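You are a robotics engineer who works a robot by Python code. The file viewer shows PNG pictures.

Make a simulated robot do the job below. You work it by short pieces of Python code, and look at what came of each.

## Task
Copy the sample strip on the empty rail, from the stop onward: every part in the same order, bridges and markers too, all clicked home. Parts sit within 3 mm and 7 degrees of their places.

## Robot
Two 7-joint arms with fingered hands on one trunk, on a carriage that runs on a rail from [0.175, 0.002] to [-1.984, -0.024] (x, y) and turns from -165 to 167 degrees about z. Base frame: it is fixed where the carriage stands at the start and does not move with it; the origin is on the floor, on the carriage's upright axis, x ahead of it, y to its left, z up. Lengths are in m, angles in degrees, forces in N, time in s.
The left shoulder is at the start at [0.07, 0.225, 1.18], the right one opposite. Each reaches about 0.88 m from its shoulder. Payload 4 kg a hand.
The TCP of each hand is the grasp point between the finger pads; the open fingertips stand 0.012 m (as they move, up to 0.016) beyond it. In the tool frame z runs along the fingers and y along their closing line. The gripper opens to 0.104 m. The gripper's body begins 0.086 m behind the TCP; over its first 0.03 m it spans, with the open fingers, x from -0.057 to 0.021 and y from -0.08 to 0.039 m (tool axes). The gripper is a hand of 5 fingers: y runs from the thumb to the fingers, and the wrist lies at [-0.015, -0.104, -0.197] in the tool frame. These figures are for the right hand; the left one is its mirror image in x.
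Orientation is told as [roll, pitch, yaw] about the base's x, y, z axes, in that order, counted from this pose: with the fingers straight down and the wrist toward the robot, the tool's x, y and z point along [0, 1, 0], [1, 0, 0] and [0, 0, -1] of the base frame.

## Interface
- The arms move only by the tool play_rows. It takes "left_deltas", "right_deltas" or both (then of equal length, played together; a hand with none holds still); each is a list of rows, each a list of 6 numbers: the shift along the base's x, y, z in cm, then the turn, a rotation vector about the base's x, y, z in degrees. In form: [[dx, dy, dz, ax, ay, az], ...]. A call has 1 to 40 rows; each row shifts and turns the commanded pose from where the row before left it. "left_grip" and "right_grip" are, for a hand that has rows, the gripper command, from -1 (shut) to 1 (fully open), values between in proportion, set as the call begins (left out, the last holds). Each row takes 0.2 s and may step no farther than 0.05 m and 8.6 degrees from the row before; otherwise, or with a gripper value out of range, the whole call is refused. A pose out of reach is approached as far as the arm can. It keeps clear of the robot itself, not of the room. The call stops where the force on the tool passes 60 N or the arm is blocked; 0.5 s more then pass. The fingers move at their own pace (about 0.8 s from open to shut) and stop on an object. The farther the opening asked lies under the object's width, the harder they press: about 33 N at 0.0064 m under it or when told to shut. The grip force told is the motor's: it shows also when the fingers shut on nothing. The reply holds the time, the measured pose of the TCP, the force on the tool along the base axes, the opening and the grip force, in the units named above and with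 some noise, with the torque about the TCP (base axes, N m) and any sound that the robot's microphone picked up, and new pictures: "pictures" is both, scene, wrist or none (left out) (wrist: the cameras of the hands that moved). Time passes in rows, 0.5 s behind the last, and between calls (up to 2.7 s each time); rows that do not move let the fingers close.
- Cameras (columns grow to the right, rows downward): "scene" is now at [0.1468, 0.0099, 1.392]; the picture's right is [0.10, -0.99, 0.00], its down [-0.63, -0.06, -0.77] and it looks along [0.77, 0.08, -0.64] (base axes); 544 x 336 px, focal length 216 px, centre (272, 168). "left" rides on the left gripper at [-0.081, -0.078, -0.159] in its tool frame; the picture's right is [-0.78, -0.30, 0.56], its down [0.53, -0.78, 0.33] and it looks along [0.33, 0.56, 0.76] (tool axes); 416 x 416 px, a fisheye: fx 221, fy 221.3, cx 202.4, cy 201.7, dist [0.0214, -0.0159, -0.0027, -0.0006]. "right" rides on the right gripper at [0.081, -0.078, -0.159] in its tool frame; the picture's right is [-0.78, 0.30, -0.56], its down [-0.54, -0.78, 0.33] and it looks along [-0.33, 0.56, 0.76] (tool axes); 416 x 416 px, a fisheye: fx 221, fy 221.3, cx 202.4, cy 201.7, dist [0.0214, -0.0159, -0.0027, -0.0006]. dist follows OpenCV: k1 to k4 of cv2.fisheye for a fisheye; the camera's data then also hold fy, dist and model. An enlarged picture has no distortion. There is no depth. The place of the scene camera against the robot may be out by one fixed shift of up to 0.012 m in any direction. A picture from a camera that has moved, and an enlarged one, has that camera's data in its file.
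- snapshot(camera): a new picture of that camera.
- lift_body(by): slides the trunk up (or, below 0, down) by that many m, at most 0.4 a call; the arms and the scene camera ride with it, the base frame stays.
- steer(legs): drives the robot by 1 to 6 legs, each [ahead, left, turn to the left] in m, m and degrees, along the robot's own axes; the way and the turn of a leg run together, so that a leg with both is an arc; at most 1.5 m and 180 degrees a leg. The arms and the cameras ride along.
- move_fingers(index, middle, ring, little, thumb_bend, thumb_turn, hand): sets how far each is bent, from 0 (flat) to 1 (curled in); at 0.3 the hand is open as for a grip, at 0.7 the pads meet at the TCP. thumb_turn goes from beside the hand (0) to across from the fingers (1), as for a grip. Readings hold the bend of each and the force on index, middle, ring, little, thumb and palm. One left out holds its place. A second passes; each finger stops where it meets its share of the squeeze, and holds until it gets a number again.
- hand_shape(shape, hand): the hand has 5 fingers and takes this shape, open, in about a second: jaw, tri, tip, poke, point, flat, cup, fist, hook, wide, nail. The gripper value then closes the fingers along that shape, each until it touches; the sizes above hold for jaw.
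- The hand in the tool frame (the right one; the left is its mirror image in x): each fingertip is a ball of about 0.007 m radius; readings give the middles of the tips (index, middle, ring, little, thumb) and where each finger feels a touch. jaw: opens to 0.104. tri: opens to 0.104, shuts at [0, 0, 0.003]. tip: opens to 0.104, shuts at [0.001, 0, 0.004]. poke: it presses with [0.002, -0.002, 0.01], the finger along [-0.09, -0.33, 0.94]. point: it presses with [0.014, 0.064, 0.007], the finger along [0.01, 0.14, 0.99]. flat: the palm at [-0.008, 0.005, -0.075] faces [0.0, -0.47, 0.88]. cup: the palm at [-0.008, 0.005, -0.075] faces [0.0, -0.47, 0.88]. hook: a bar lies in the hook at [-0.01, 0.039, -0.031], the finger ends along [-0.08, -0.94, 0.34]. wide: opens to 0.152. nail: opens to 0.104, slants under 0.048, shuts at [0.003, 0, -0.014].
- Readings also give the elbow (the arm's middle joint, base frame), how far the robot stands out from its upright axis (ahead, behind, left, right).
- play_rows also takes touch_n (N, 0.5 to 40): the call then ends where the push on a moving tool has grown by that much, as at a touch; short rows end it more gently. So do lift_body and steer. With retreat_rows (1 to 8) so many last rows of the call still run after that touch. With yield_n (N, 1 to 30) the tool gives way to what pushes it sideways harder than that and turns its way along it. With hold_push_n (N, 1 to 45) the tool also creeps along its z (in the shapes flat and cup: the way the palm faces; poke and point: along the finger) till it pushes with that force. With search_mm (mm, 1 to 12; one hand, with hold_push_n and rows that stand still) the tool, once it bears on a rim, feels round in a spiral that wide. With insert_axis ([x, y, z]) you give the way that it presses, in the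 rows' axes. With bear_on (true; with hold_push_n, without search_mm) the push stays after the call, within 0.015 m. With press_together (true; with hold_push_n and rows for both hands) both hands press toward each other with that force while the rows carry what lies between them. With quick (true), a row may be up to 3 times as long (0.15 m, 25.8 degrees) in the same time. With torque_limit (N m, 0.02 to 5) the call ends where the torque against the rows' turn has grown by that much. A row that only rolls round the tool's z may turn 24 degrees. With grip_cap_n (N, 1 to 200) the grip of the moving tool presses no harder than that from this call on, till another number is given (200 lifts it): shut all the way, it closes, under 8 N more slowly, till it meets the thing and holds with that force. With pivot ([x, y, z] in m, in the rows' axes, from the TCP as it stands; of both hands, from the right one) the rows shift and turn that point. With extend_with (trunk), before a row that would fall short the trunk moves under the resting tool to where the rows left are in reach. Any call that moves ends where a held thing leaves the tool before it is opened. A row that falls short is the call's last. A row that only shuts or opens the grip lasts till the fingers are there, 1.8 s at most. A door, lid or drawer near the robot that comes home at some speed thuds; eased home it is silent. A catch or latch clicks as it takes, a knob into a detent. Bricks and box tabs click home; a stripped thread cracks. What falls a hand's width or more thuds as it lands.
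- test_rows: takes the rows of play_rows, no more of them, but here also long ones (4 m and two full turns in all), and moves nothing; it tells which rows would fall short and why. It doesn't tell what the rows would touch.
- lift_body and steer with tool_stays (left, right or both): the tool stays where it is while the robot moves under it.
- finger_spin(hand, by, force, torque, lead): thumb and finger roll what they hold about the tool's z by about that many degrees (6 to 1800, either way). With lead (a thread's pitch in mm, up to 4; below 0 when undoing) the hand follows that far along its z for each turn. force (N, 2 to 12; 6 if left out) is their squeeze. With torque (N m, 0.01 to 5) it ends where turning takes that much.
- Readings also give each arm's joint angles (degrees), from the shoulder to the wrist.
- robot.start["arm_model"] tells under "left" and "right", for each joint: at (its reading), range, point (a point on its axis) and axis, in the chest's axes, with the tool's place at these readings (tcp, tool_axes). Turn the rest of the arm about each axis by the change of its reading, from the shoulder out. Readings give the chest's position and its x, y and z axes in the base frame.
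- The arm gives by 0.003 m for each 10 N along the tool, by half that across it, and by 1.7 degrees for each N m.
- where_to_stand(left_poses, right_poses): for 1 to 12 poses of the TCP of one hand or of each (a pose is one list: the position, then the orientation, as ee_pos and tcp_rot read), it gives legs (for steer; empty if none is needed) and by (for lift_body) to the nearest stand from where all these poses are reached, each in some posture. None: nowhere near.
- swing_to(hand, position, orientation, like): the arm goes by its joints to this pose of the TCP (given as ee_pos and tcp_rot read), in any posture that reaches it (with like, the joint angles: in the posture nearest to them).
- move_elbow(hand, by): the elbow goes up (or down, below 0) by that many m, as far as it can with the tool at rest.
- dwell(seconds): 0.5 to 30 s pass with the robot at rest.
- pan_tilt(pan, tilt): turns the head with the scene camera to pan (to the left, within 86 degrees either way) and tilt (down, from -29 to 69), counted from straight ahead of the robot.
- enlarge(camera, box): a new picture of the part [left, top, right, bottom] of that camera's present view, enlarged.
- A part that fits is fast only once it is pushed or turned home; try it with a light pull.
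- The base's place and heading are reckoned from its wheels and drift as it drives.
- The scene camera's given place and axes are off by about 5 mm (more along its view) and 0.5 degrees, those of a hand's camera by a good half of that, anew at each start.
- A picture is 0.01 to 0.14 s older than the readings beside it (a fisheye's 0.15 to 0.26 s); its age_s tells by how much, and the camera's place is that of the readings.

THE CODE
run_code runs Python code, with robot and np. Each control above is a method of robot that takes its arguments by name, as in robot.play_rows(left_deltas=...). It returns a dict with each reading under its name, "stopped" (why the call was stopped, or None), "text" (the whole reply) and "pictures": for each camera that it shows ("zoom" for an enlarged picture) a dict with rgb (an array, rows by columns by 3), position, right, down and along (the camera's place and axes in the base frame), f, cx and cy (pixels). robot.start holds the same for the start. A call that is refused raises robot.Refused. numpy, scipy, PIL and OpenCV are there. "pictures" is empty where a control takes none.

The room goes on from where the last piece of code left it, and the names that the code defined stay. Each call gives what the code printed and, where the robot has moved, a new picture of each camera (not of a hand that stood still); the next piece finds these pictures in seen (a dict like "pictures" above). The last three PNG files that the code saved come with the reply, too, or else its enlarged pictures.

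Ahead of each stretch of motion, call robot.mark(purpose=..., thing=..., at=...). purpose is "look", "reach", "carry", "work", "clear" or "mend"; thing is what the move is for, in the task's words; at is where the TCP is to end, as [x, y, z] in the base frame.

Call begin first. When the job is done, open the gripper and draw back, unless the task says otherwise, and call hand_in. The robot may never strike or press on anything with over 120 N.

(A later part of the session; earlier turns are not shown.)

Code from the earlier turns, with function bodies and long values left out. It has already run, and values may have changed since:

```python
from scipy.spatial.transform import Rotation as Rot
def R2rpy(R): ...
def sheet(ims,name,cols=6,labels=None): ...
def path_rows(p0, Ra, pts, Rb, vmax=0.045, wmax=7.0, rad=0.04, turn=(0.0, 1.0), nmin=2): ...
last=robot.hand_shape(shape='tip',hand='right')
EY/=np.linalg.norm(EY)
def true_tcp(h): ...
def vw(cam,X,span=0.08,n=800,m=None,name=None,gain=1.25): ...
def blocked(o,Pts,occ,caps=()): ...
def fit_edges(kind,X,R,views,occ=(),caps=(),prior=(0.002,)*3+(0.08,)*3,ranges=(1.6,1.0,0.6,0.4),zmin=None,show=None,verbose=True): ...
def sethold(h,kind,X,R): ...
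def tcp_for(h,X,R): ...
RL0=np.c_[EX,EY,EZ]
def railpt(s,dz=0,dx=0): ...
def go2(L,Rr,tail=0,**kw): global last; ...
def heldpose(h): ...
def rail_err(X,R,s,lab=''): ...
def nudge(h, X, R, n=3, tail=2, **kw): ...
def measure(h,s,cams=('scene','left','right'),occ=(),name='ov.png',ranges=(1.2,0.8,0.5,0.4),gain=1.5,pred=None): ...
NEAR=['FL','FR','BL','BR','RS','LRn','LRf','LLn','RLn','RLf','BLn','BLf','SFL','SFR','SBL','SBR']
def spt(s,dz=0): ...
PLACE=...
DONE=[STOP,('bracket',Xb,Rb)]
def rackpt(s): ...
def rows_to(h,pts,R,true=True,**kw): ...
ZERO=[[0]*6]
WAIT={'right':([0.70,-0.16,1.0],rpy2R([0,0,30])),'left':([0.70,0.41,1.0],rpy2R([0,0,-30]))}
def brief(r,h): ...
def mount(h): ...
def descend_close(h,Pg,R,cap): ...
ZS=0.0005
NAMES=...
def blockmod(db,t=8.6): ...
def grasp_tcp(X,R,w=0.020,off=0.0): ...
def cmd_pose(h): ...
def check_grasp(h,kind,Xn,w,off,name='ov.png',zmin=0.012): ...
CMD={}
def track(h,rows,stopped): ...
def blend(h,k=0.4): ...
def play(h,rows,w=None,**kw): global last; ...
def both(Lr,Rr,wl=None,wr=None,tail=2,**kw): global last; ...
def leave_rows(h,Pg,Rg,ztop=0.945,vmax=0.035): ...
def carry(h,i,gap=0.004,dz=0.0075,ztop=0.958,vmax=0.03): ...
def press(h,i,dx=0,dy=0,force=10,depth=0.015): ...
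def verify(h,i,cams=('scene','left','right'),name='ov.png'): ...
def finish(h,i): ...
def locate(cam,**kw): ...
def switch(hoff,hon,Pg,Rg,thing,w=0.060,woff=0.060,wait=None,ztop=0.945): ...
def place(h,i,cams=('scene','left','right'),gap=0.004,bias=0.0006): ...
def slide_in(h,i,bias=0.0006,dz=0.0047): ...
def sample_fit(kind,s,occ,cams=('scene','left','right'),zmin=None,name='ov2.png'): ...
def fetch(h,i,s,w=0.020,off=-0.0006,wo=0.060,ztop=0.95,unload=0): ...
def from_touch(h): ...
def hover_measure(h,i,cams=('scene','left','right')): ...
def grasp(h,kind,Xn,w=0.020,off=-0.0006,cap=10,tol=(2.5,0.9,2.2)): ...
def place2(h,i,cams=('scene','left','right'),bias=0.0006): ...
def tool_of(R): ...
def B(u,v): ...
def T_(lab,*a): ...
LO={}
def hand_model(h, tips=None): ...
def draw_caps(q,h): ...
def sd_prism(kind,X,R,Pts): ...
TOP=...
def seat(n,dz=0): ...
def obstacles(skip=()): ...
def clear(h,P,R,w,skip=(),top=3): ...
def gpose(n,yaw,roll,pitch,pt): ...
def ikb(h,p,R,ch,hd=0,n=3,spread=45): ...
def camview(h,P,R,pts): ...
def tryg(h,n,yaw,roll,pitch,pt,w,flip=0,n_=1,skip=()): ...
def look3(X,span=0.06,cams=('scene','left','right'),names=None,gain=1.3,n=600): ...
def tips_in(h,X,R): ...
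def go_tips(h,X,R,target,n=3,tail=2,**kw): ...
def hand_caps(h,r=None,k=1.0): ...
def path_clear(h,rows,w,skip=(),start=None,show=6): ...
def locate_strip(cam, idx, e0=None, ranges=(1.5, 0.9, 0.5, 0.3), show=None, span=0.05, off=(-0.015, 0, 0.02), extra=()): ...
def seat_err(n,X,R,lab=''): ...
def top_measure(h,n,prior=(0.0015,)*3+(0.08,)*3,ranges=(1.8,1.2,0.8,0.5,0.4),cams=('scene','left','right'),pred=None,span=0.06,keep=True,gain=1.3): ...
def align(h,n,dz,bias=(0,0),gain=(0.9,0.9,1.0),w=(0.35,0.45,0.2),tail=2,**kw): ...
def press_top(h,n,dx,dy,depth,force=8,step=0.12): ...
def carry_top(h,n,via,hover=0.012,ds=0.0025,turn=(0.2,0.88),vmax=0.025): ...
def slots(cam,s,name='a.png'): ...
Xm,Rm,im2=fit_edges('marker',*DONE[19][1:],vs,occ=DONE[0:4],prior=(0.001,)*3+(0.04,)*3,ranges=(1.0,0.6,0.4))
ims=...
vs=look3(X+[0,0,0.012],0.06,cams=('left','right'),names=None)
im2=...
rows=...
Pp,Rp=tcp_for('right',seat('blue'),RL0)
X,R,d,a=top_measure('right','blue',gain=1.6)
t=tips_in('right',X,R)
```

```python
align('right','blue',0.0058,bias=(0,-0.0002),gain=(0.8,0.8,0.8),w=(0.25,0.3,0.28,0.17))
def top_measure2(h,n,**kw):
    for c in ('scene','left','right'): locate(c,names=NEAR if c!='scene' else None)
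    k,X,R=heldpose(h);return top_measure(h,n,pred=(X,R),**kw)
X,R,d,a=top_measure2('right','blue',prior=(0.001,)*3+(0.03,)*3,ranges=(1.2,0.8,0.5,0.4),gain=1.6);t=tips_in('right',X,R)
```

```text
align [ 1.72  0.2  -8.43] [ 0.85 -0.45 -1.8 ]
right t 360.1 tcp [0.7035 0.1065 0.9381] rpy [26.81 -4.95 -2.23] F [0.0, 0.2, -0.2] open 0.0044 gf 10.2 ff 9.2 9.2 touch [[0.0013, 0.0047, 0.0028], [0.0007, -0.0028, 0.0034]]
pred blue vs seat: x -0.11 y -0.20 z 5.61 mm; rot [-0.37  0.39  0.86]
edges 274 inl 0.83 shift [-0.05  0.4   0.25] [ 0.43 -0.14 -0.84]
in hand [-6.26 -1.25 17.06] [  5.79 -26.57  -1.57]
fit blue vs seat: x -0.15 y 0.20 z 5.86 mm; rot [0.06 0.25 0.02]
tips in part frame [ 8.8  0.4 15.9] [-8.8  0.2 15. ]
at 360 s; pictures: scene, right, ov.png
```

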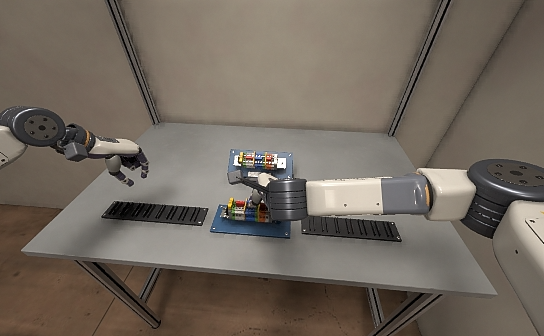

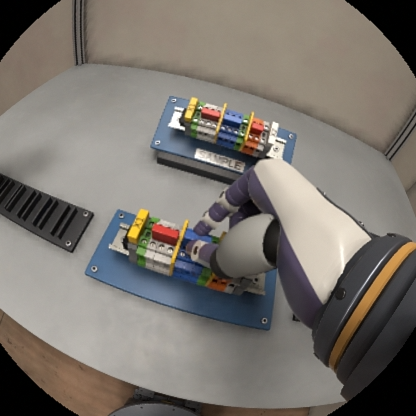

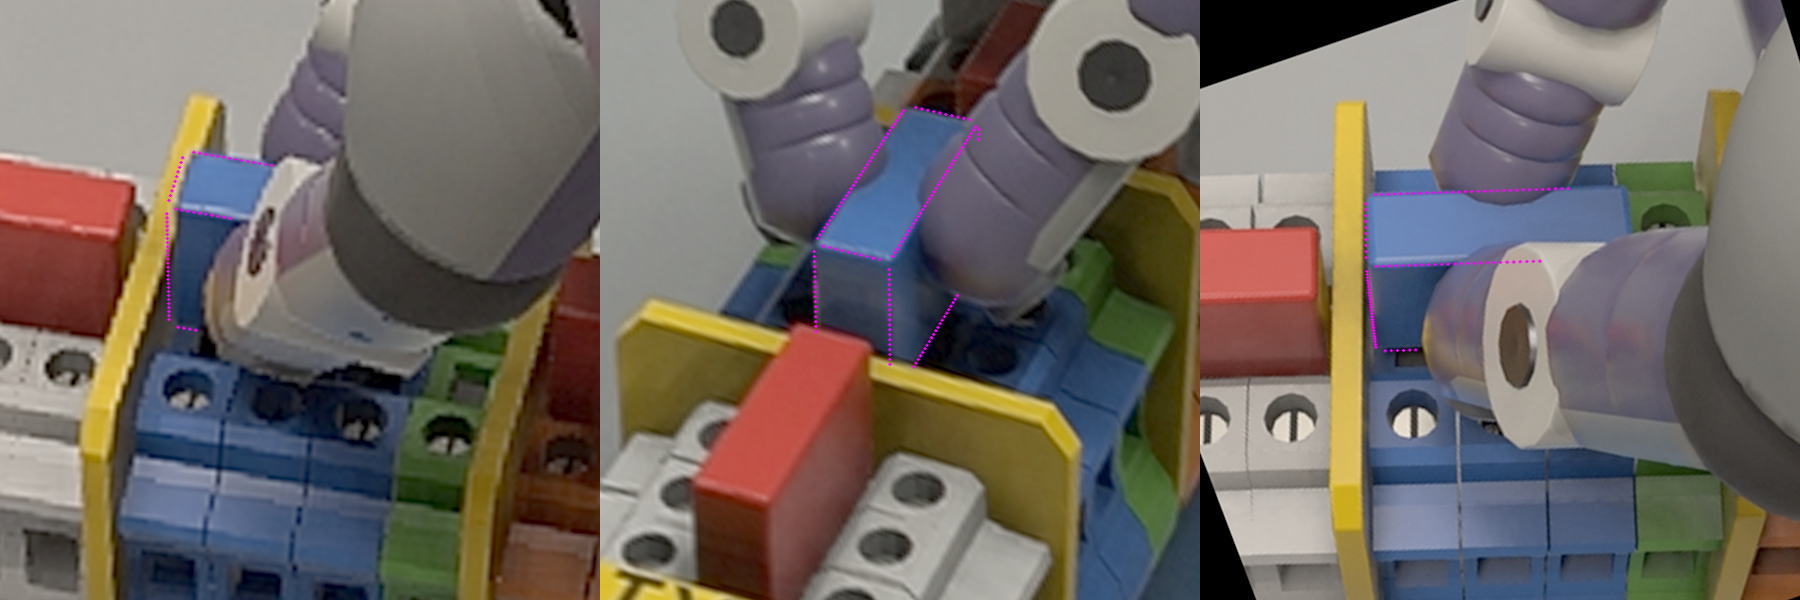

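```python
ok=press_top('right','blue',0.1,0.1,0.0085,force=7,step=0.1)
X,R,d,a=top_measure2('right','blue',prior=(0.001,)*3+(0.03,)*3,ranges=(1.2,0.8,0.5,0.4),gain=1.6);t=tips_in('right',X,R)
```

```text
right t 362.5 tcp [0.7029 0.1057 0.9337] rpy [26.79 -4.92 -2.15] F [-0.6, -0.1, 3.6] open 0.0044 gf 9.8 ff 9.4 10.9 touch [[0.0013, 0.0046, 0.0028], [0.0004, -0.0032, 0.0042]]
   >> heard: snap
pred blue vs seat: x -0.31 y 0.02 z -0.14 mm; rot [0.12 0.16 0.02]
edges 217 inl 0.82 shift [ 0.11 -0.21  0.29] [-1.4  -0.03  0.2 ]
in hand [-6.32 -1.1  16.72] [  5.79 -27.96  -1.85]
fit blue vs seat: x -0.20 y -0.19 z 0.15 mm; rot [-1.28  0.12  0.22]
tips in part frame [ 8.7  0.2 15.6] [-8.2  0.7 15.2]
at 362 s; pictures: scene, right, ov.png
```

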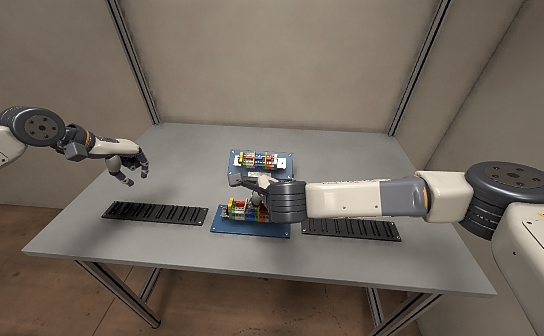

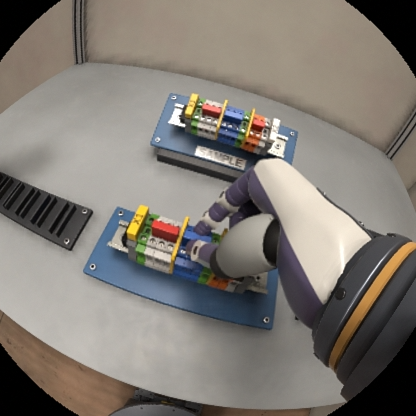

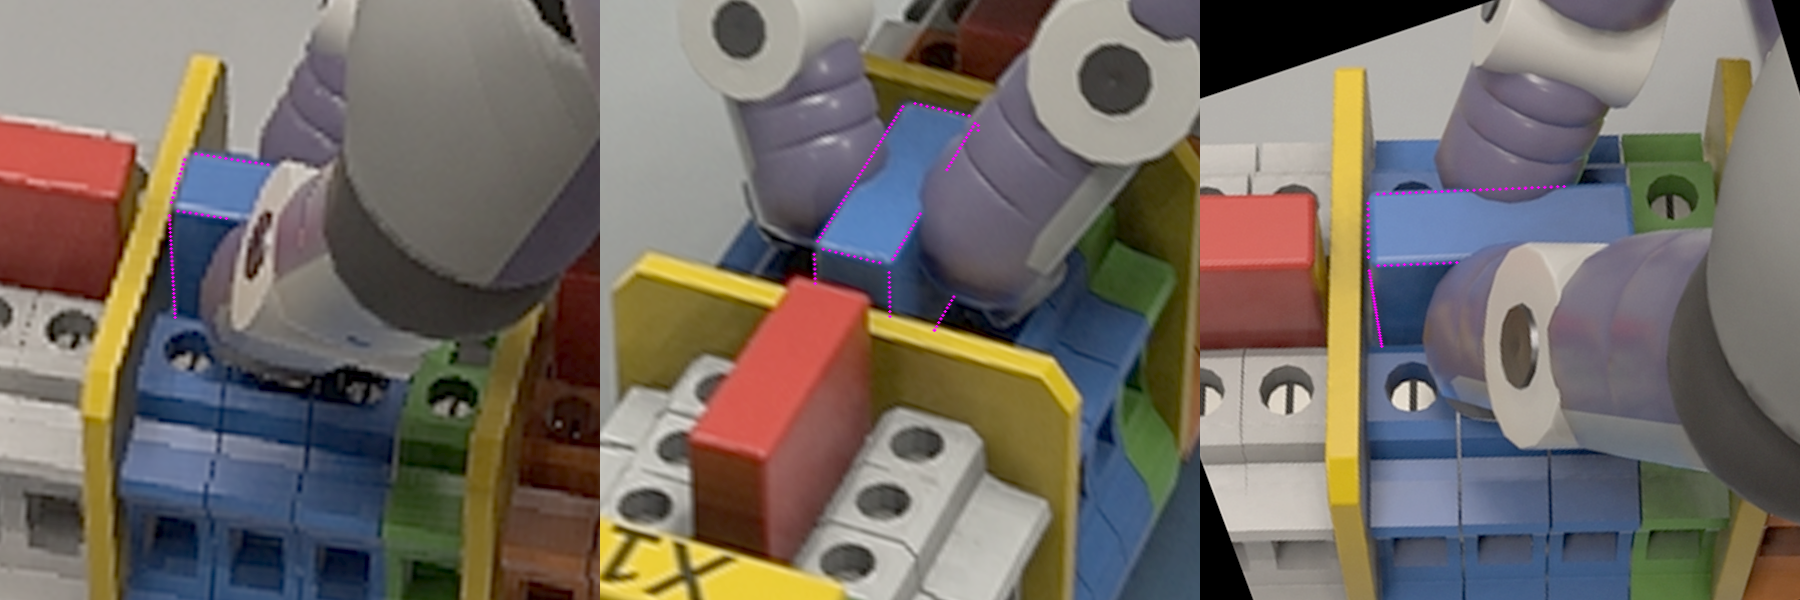

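```python
DONE.append(('br3',X.copy(),R.copy()))
CMD['right']=true_tcp('right');P,R=CMD['right']
rows=[[0,0,0.16,0,0,0]]+ZERO+path_rows(P,R,[[P[0],P[1]-0.012,0.99],[0.70,-0.16,1.01]],WAIT['right'][1],vmax=0.04,rad=0.03,turn=(0.2,1))
path_clear('right',rows,0.06,skip=('table',));path_clear('right',rows[:2],0.03,skip=('table',))
robot.mark(purpose='clear',thing='finished strip',at=[0.70,-0.16,1.01])
both(ZERO*len(rows),rows,wl=0.06,wr=0.06)
for c in ('scene','left','right'): locate(c,names=None)
ims=[vw('scene',railpt(0,0.03),0.19,950,m=480,name='fw',gain=1.1)['rgb'],vw('scene',spt(0,0.03),0.19,950,m=480,name='fs',gain=1.1)['rgb']]
sheet(ims,'a.png',1)
```

```text
0:10 w_plate6/ttip | 1:10 w_plate6/ttip | 2:16 w_plate6/ttip |
0:5 w_plate6/ttip | 1:5 w_plate6/ttip |
15 rows
left t 365.8 tcp [0.7021 0.4096 0.9984] rpy [ -0.25  -0.15 -30.44] F [0.6, -0.3, -0.3] open 0.0585 gf 0.1 ff 0.0 0.1 touch []
right t 365.8 tcp [ 0.702  -0.1604  1.0082] rpy [ 0.25  0.17 29.94] F [0.4, -0.2, 0.0] open 0.0615 gf 0.1 ff 0.1 0.0 touch []
at 366 s; pictures: scene, right, left, a.png
```

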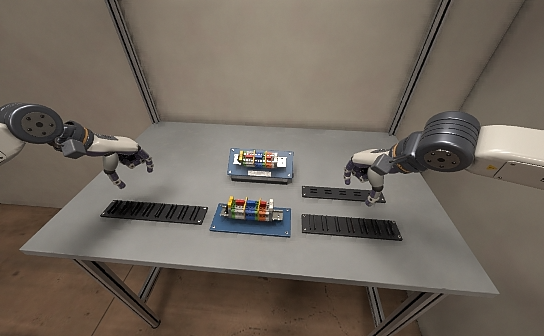

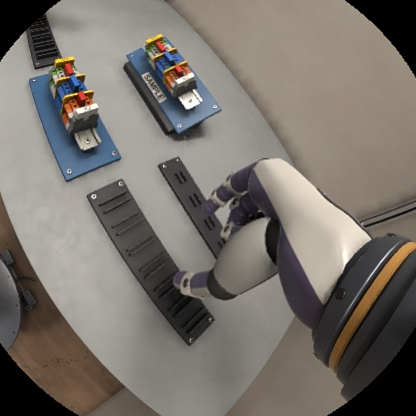

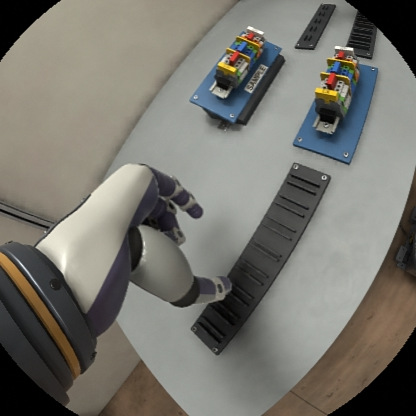

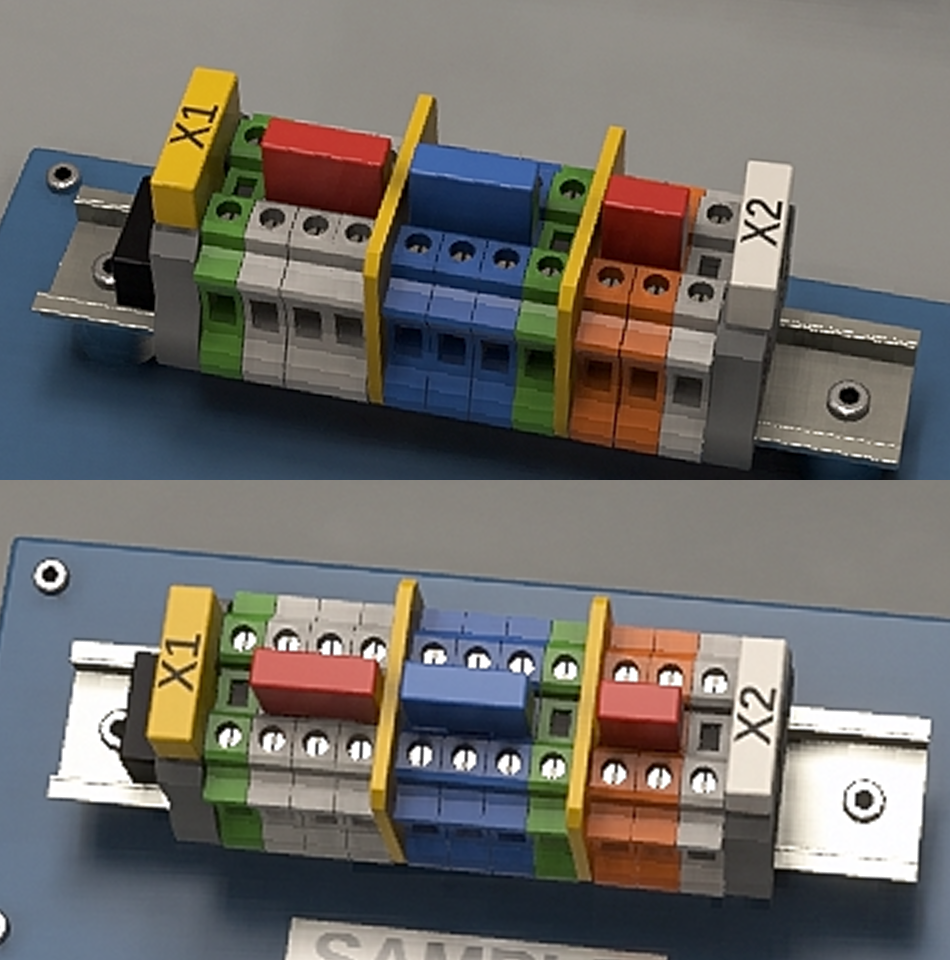

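```python
ALL=[(NAMES[i],k,railpt(s/1000,ZS)) for i,(k,s) in enumerate(PLACE)]+[(n,TOP[n][0],seat(n)) for n in TOP]
occ_all=[(k,X,RL0) for n,k,X in ALL];out=[]
for j,(n,k,X0) in enumerate(ALL):
    vs=[vw(c,X0+[0,0,0.018 if j<15 else 0.006],0.07,560,gain=1.3) for c in ('scene','left','right')]
    occ=[o for i,o in enumerate(occ_all) if i!=j and abs((o[1]-X0)@EY)<0.05]
    X,R,ims=fit_edges(k,X0,RL0,vs,occ=occ,prior=(0.002,)*3+(0.06,)*3,ranges=(1.3,0.9,0.6,0.4),verbose=False)
    d=RL0.T@(X-X0)*1000;a=np.degrees(Rot.from_matrix(RL0.T@R).as_rotvec());print('%-22s'%n,np.round(d,1),'%.1f mm'%np.linalg.norm(d),np.round(a,1),'%.1f deg'%np.linalg.norm(a))
ims=[vw(c,railpt(0,0.025),0.16,950,name='f'+c,gain=1.2)['rgb'] for c in ('left','right')];sheet(ims,'a.png',2)
```

```text
first end bracket      [-0.1 -0.2 -0.2] 0.3 mm [ 0.   0.2 -0.1] 0.3 deg
green block (part 2)   [-0.1 -0.   0.4] 0.4 mm [0.1 0.3 0. ] 0.3 deg
grey block (part 3)    [-0.1  0.2  0.1] 0.3 mm [0.1 0.5 0.5] 0.7 deg
grey block (part 4)    [ 0.  -0.3  0.2] 0.4 mm [-0.2  0.2 -0.3] 0.4 deg
grey block (part 5)    [-0.1 -0.   0.5] 0.5 mm [ 0.5  0.2 -0.9] 1.1 deg
first yellow plate (part 6) [-0.1 -0.3  0.3] 0.4 mm [-0.1  0.2 -0.6] 0.6 deg
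blue block (part 7)    [-0.1  0.3  0.3] 0.4 mm [ 0.3  0.4 -0.2] 0.6 deg
blue block (part 8)    [0.  0.4 0.3] 0.4 mm [0.7 0.1 0.1] 0.7 deg
blue block (part 9)    [-0.1 -0.3  0.4] 0.5 mm [ 0.   0.2 -0.7] 0.7 deg
green block (part 10)  [-0.1 -0.1  0.5] 0.5 mm [ 0.1  0.2 -0.7] 0.7 deg
second yellow plate (part 11) [-0.1 -0.   0.4] 0.4 mm [ 0.   0.1 -1.5] 1.6 deg
orange block (part 12) [-0.2  0.2  0.3] 0.4 mm [ 0.2  0.7 -0.7] 1.0 deg
orange block (part 13) [-0.3 -0.1  0.4] 0.5 mm [ 0.2  0.7 -0.1] 0.8 deg
grey block (part 14)   [-0.1 -0.1  0.4] 0.5 mm [-0.   0.3 -0.3] 0.4 deg
last end bracket       [0.1 0.  0. ] 0.1 mm [-0.2  0.   0. ] 0.2 deg
red3                   [-0.  -0.3  0.2] 0.3 mm [-0.5 -0.2 -0.8] 1.0 deg
blue                   [-0.1 -0.3  0.3] 0.4 mm [-0.4 -0.2  0.5] 0.7 deg
red2                   [ 0.  -0.1  0.3] 0.3 mm [-0.5 -0.4 -0.7] 1.0 deg
x1                     [-0.2 -0.5 -0.3] 0.6 mm [-1.5  0.4  0.3] 1.6 deg
x2                     [-0.1 -0.2  0.3] 0.4 mm [-1.5 -0.4  2.3] 2.8 deg
at 366 s; pictures: a.png
```

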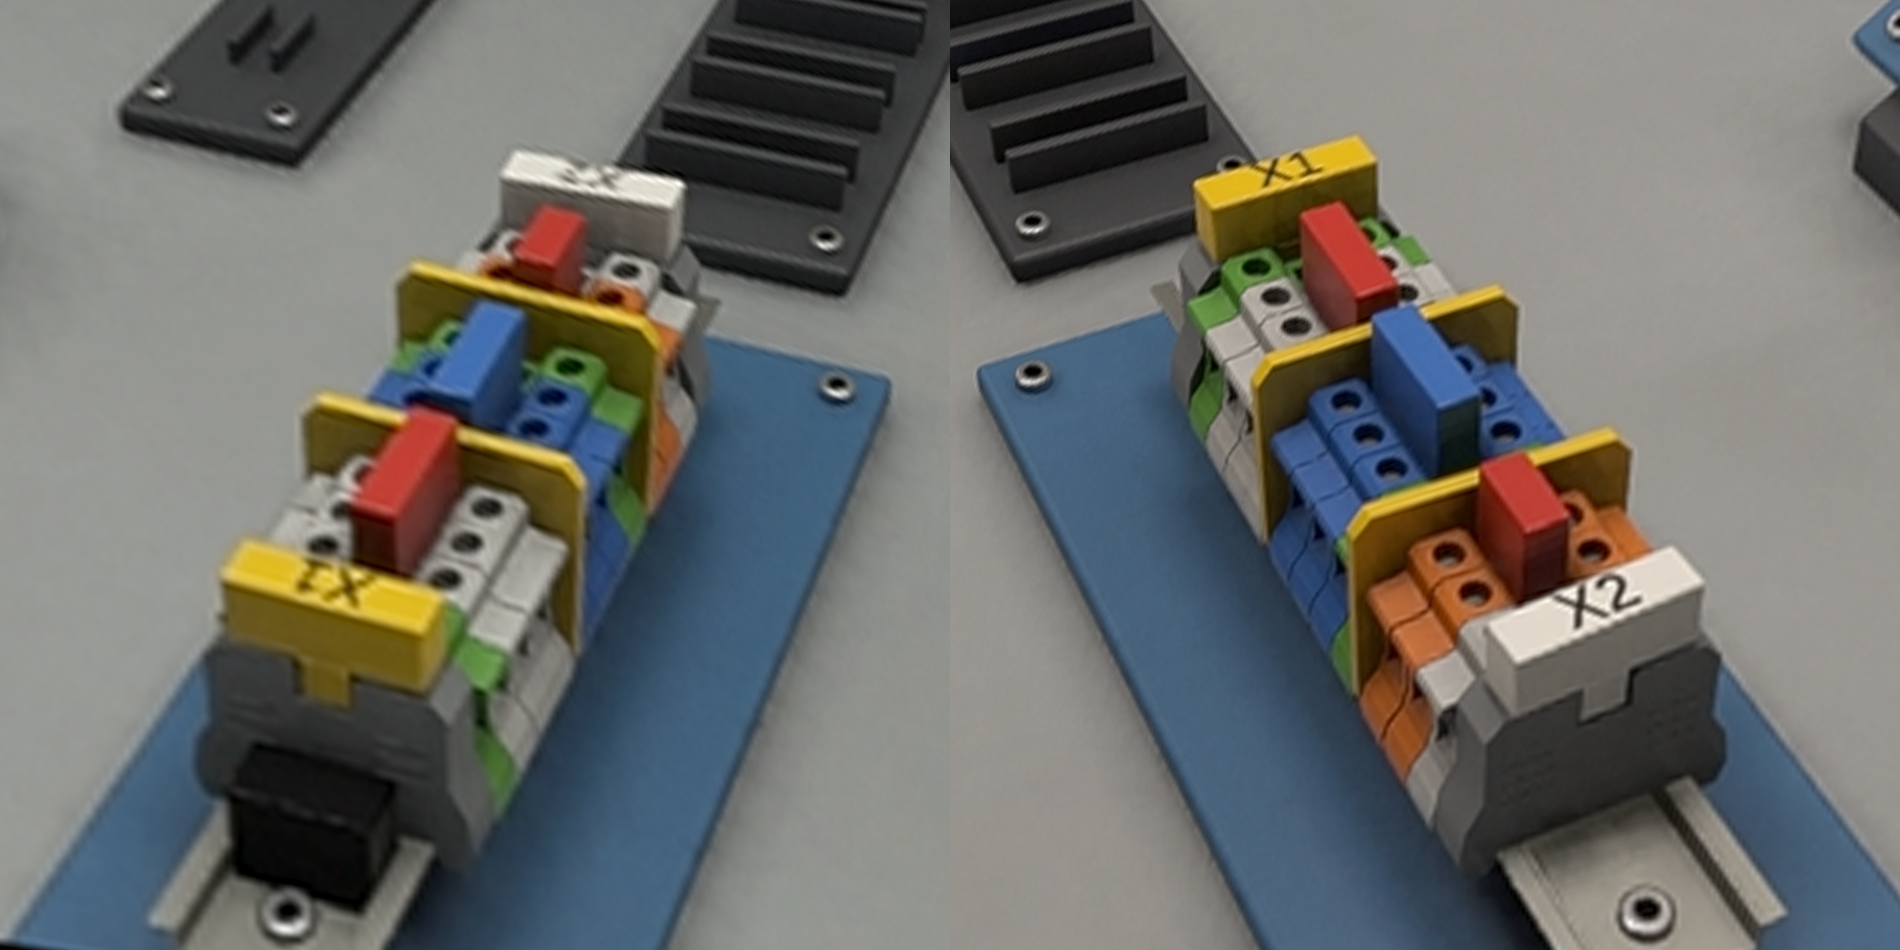

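Request:
hand_in()

```text
Handed in.
```

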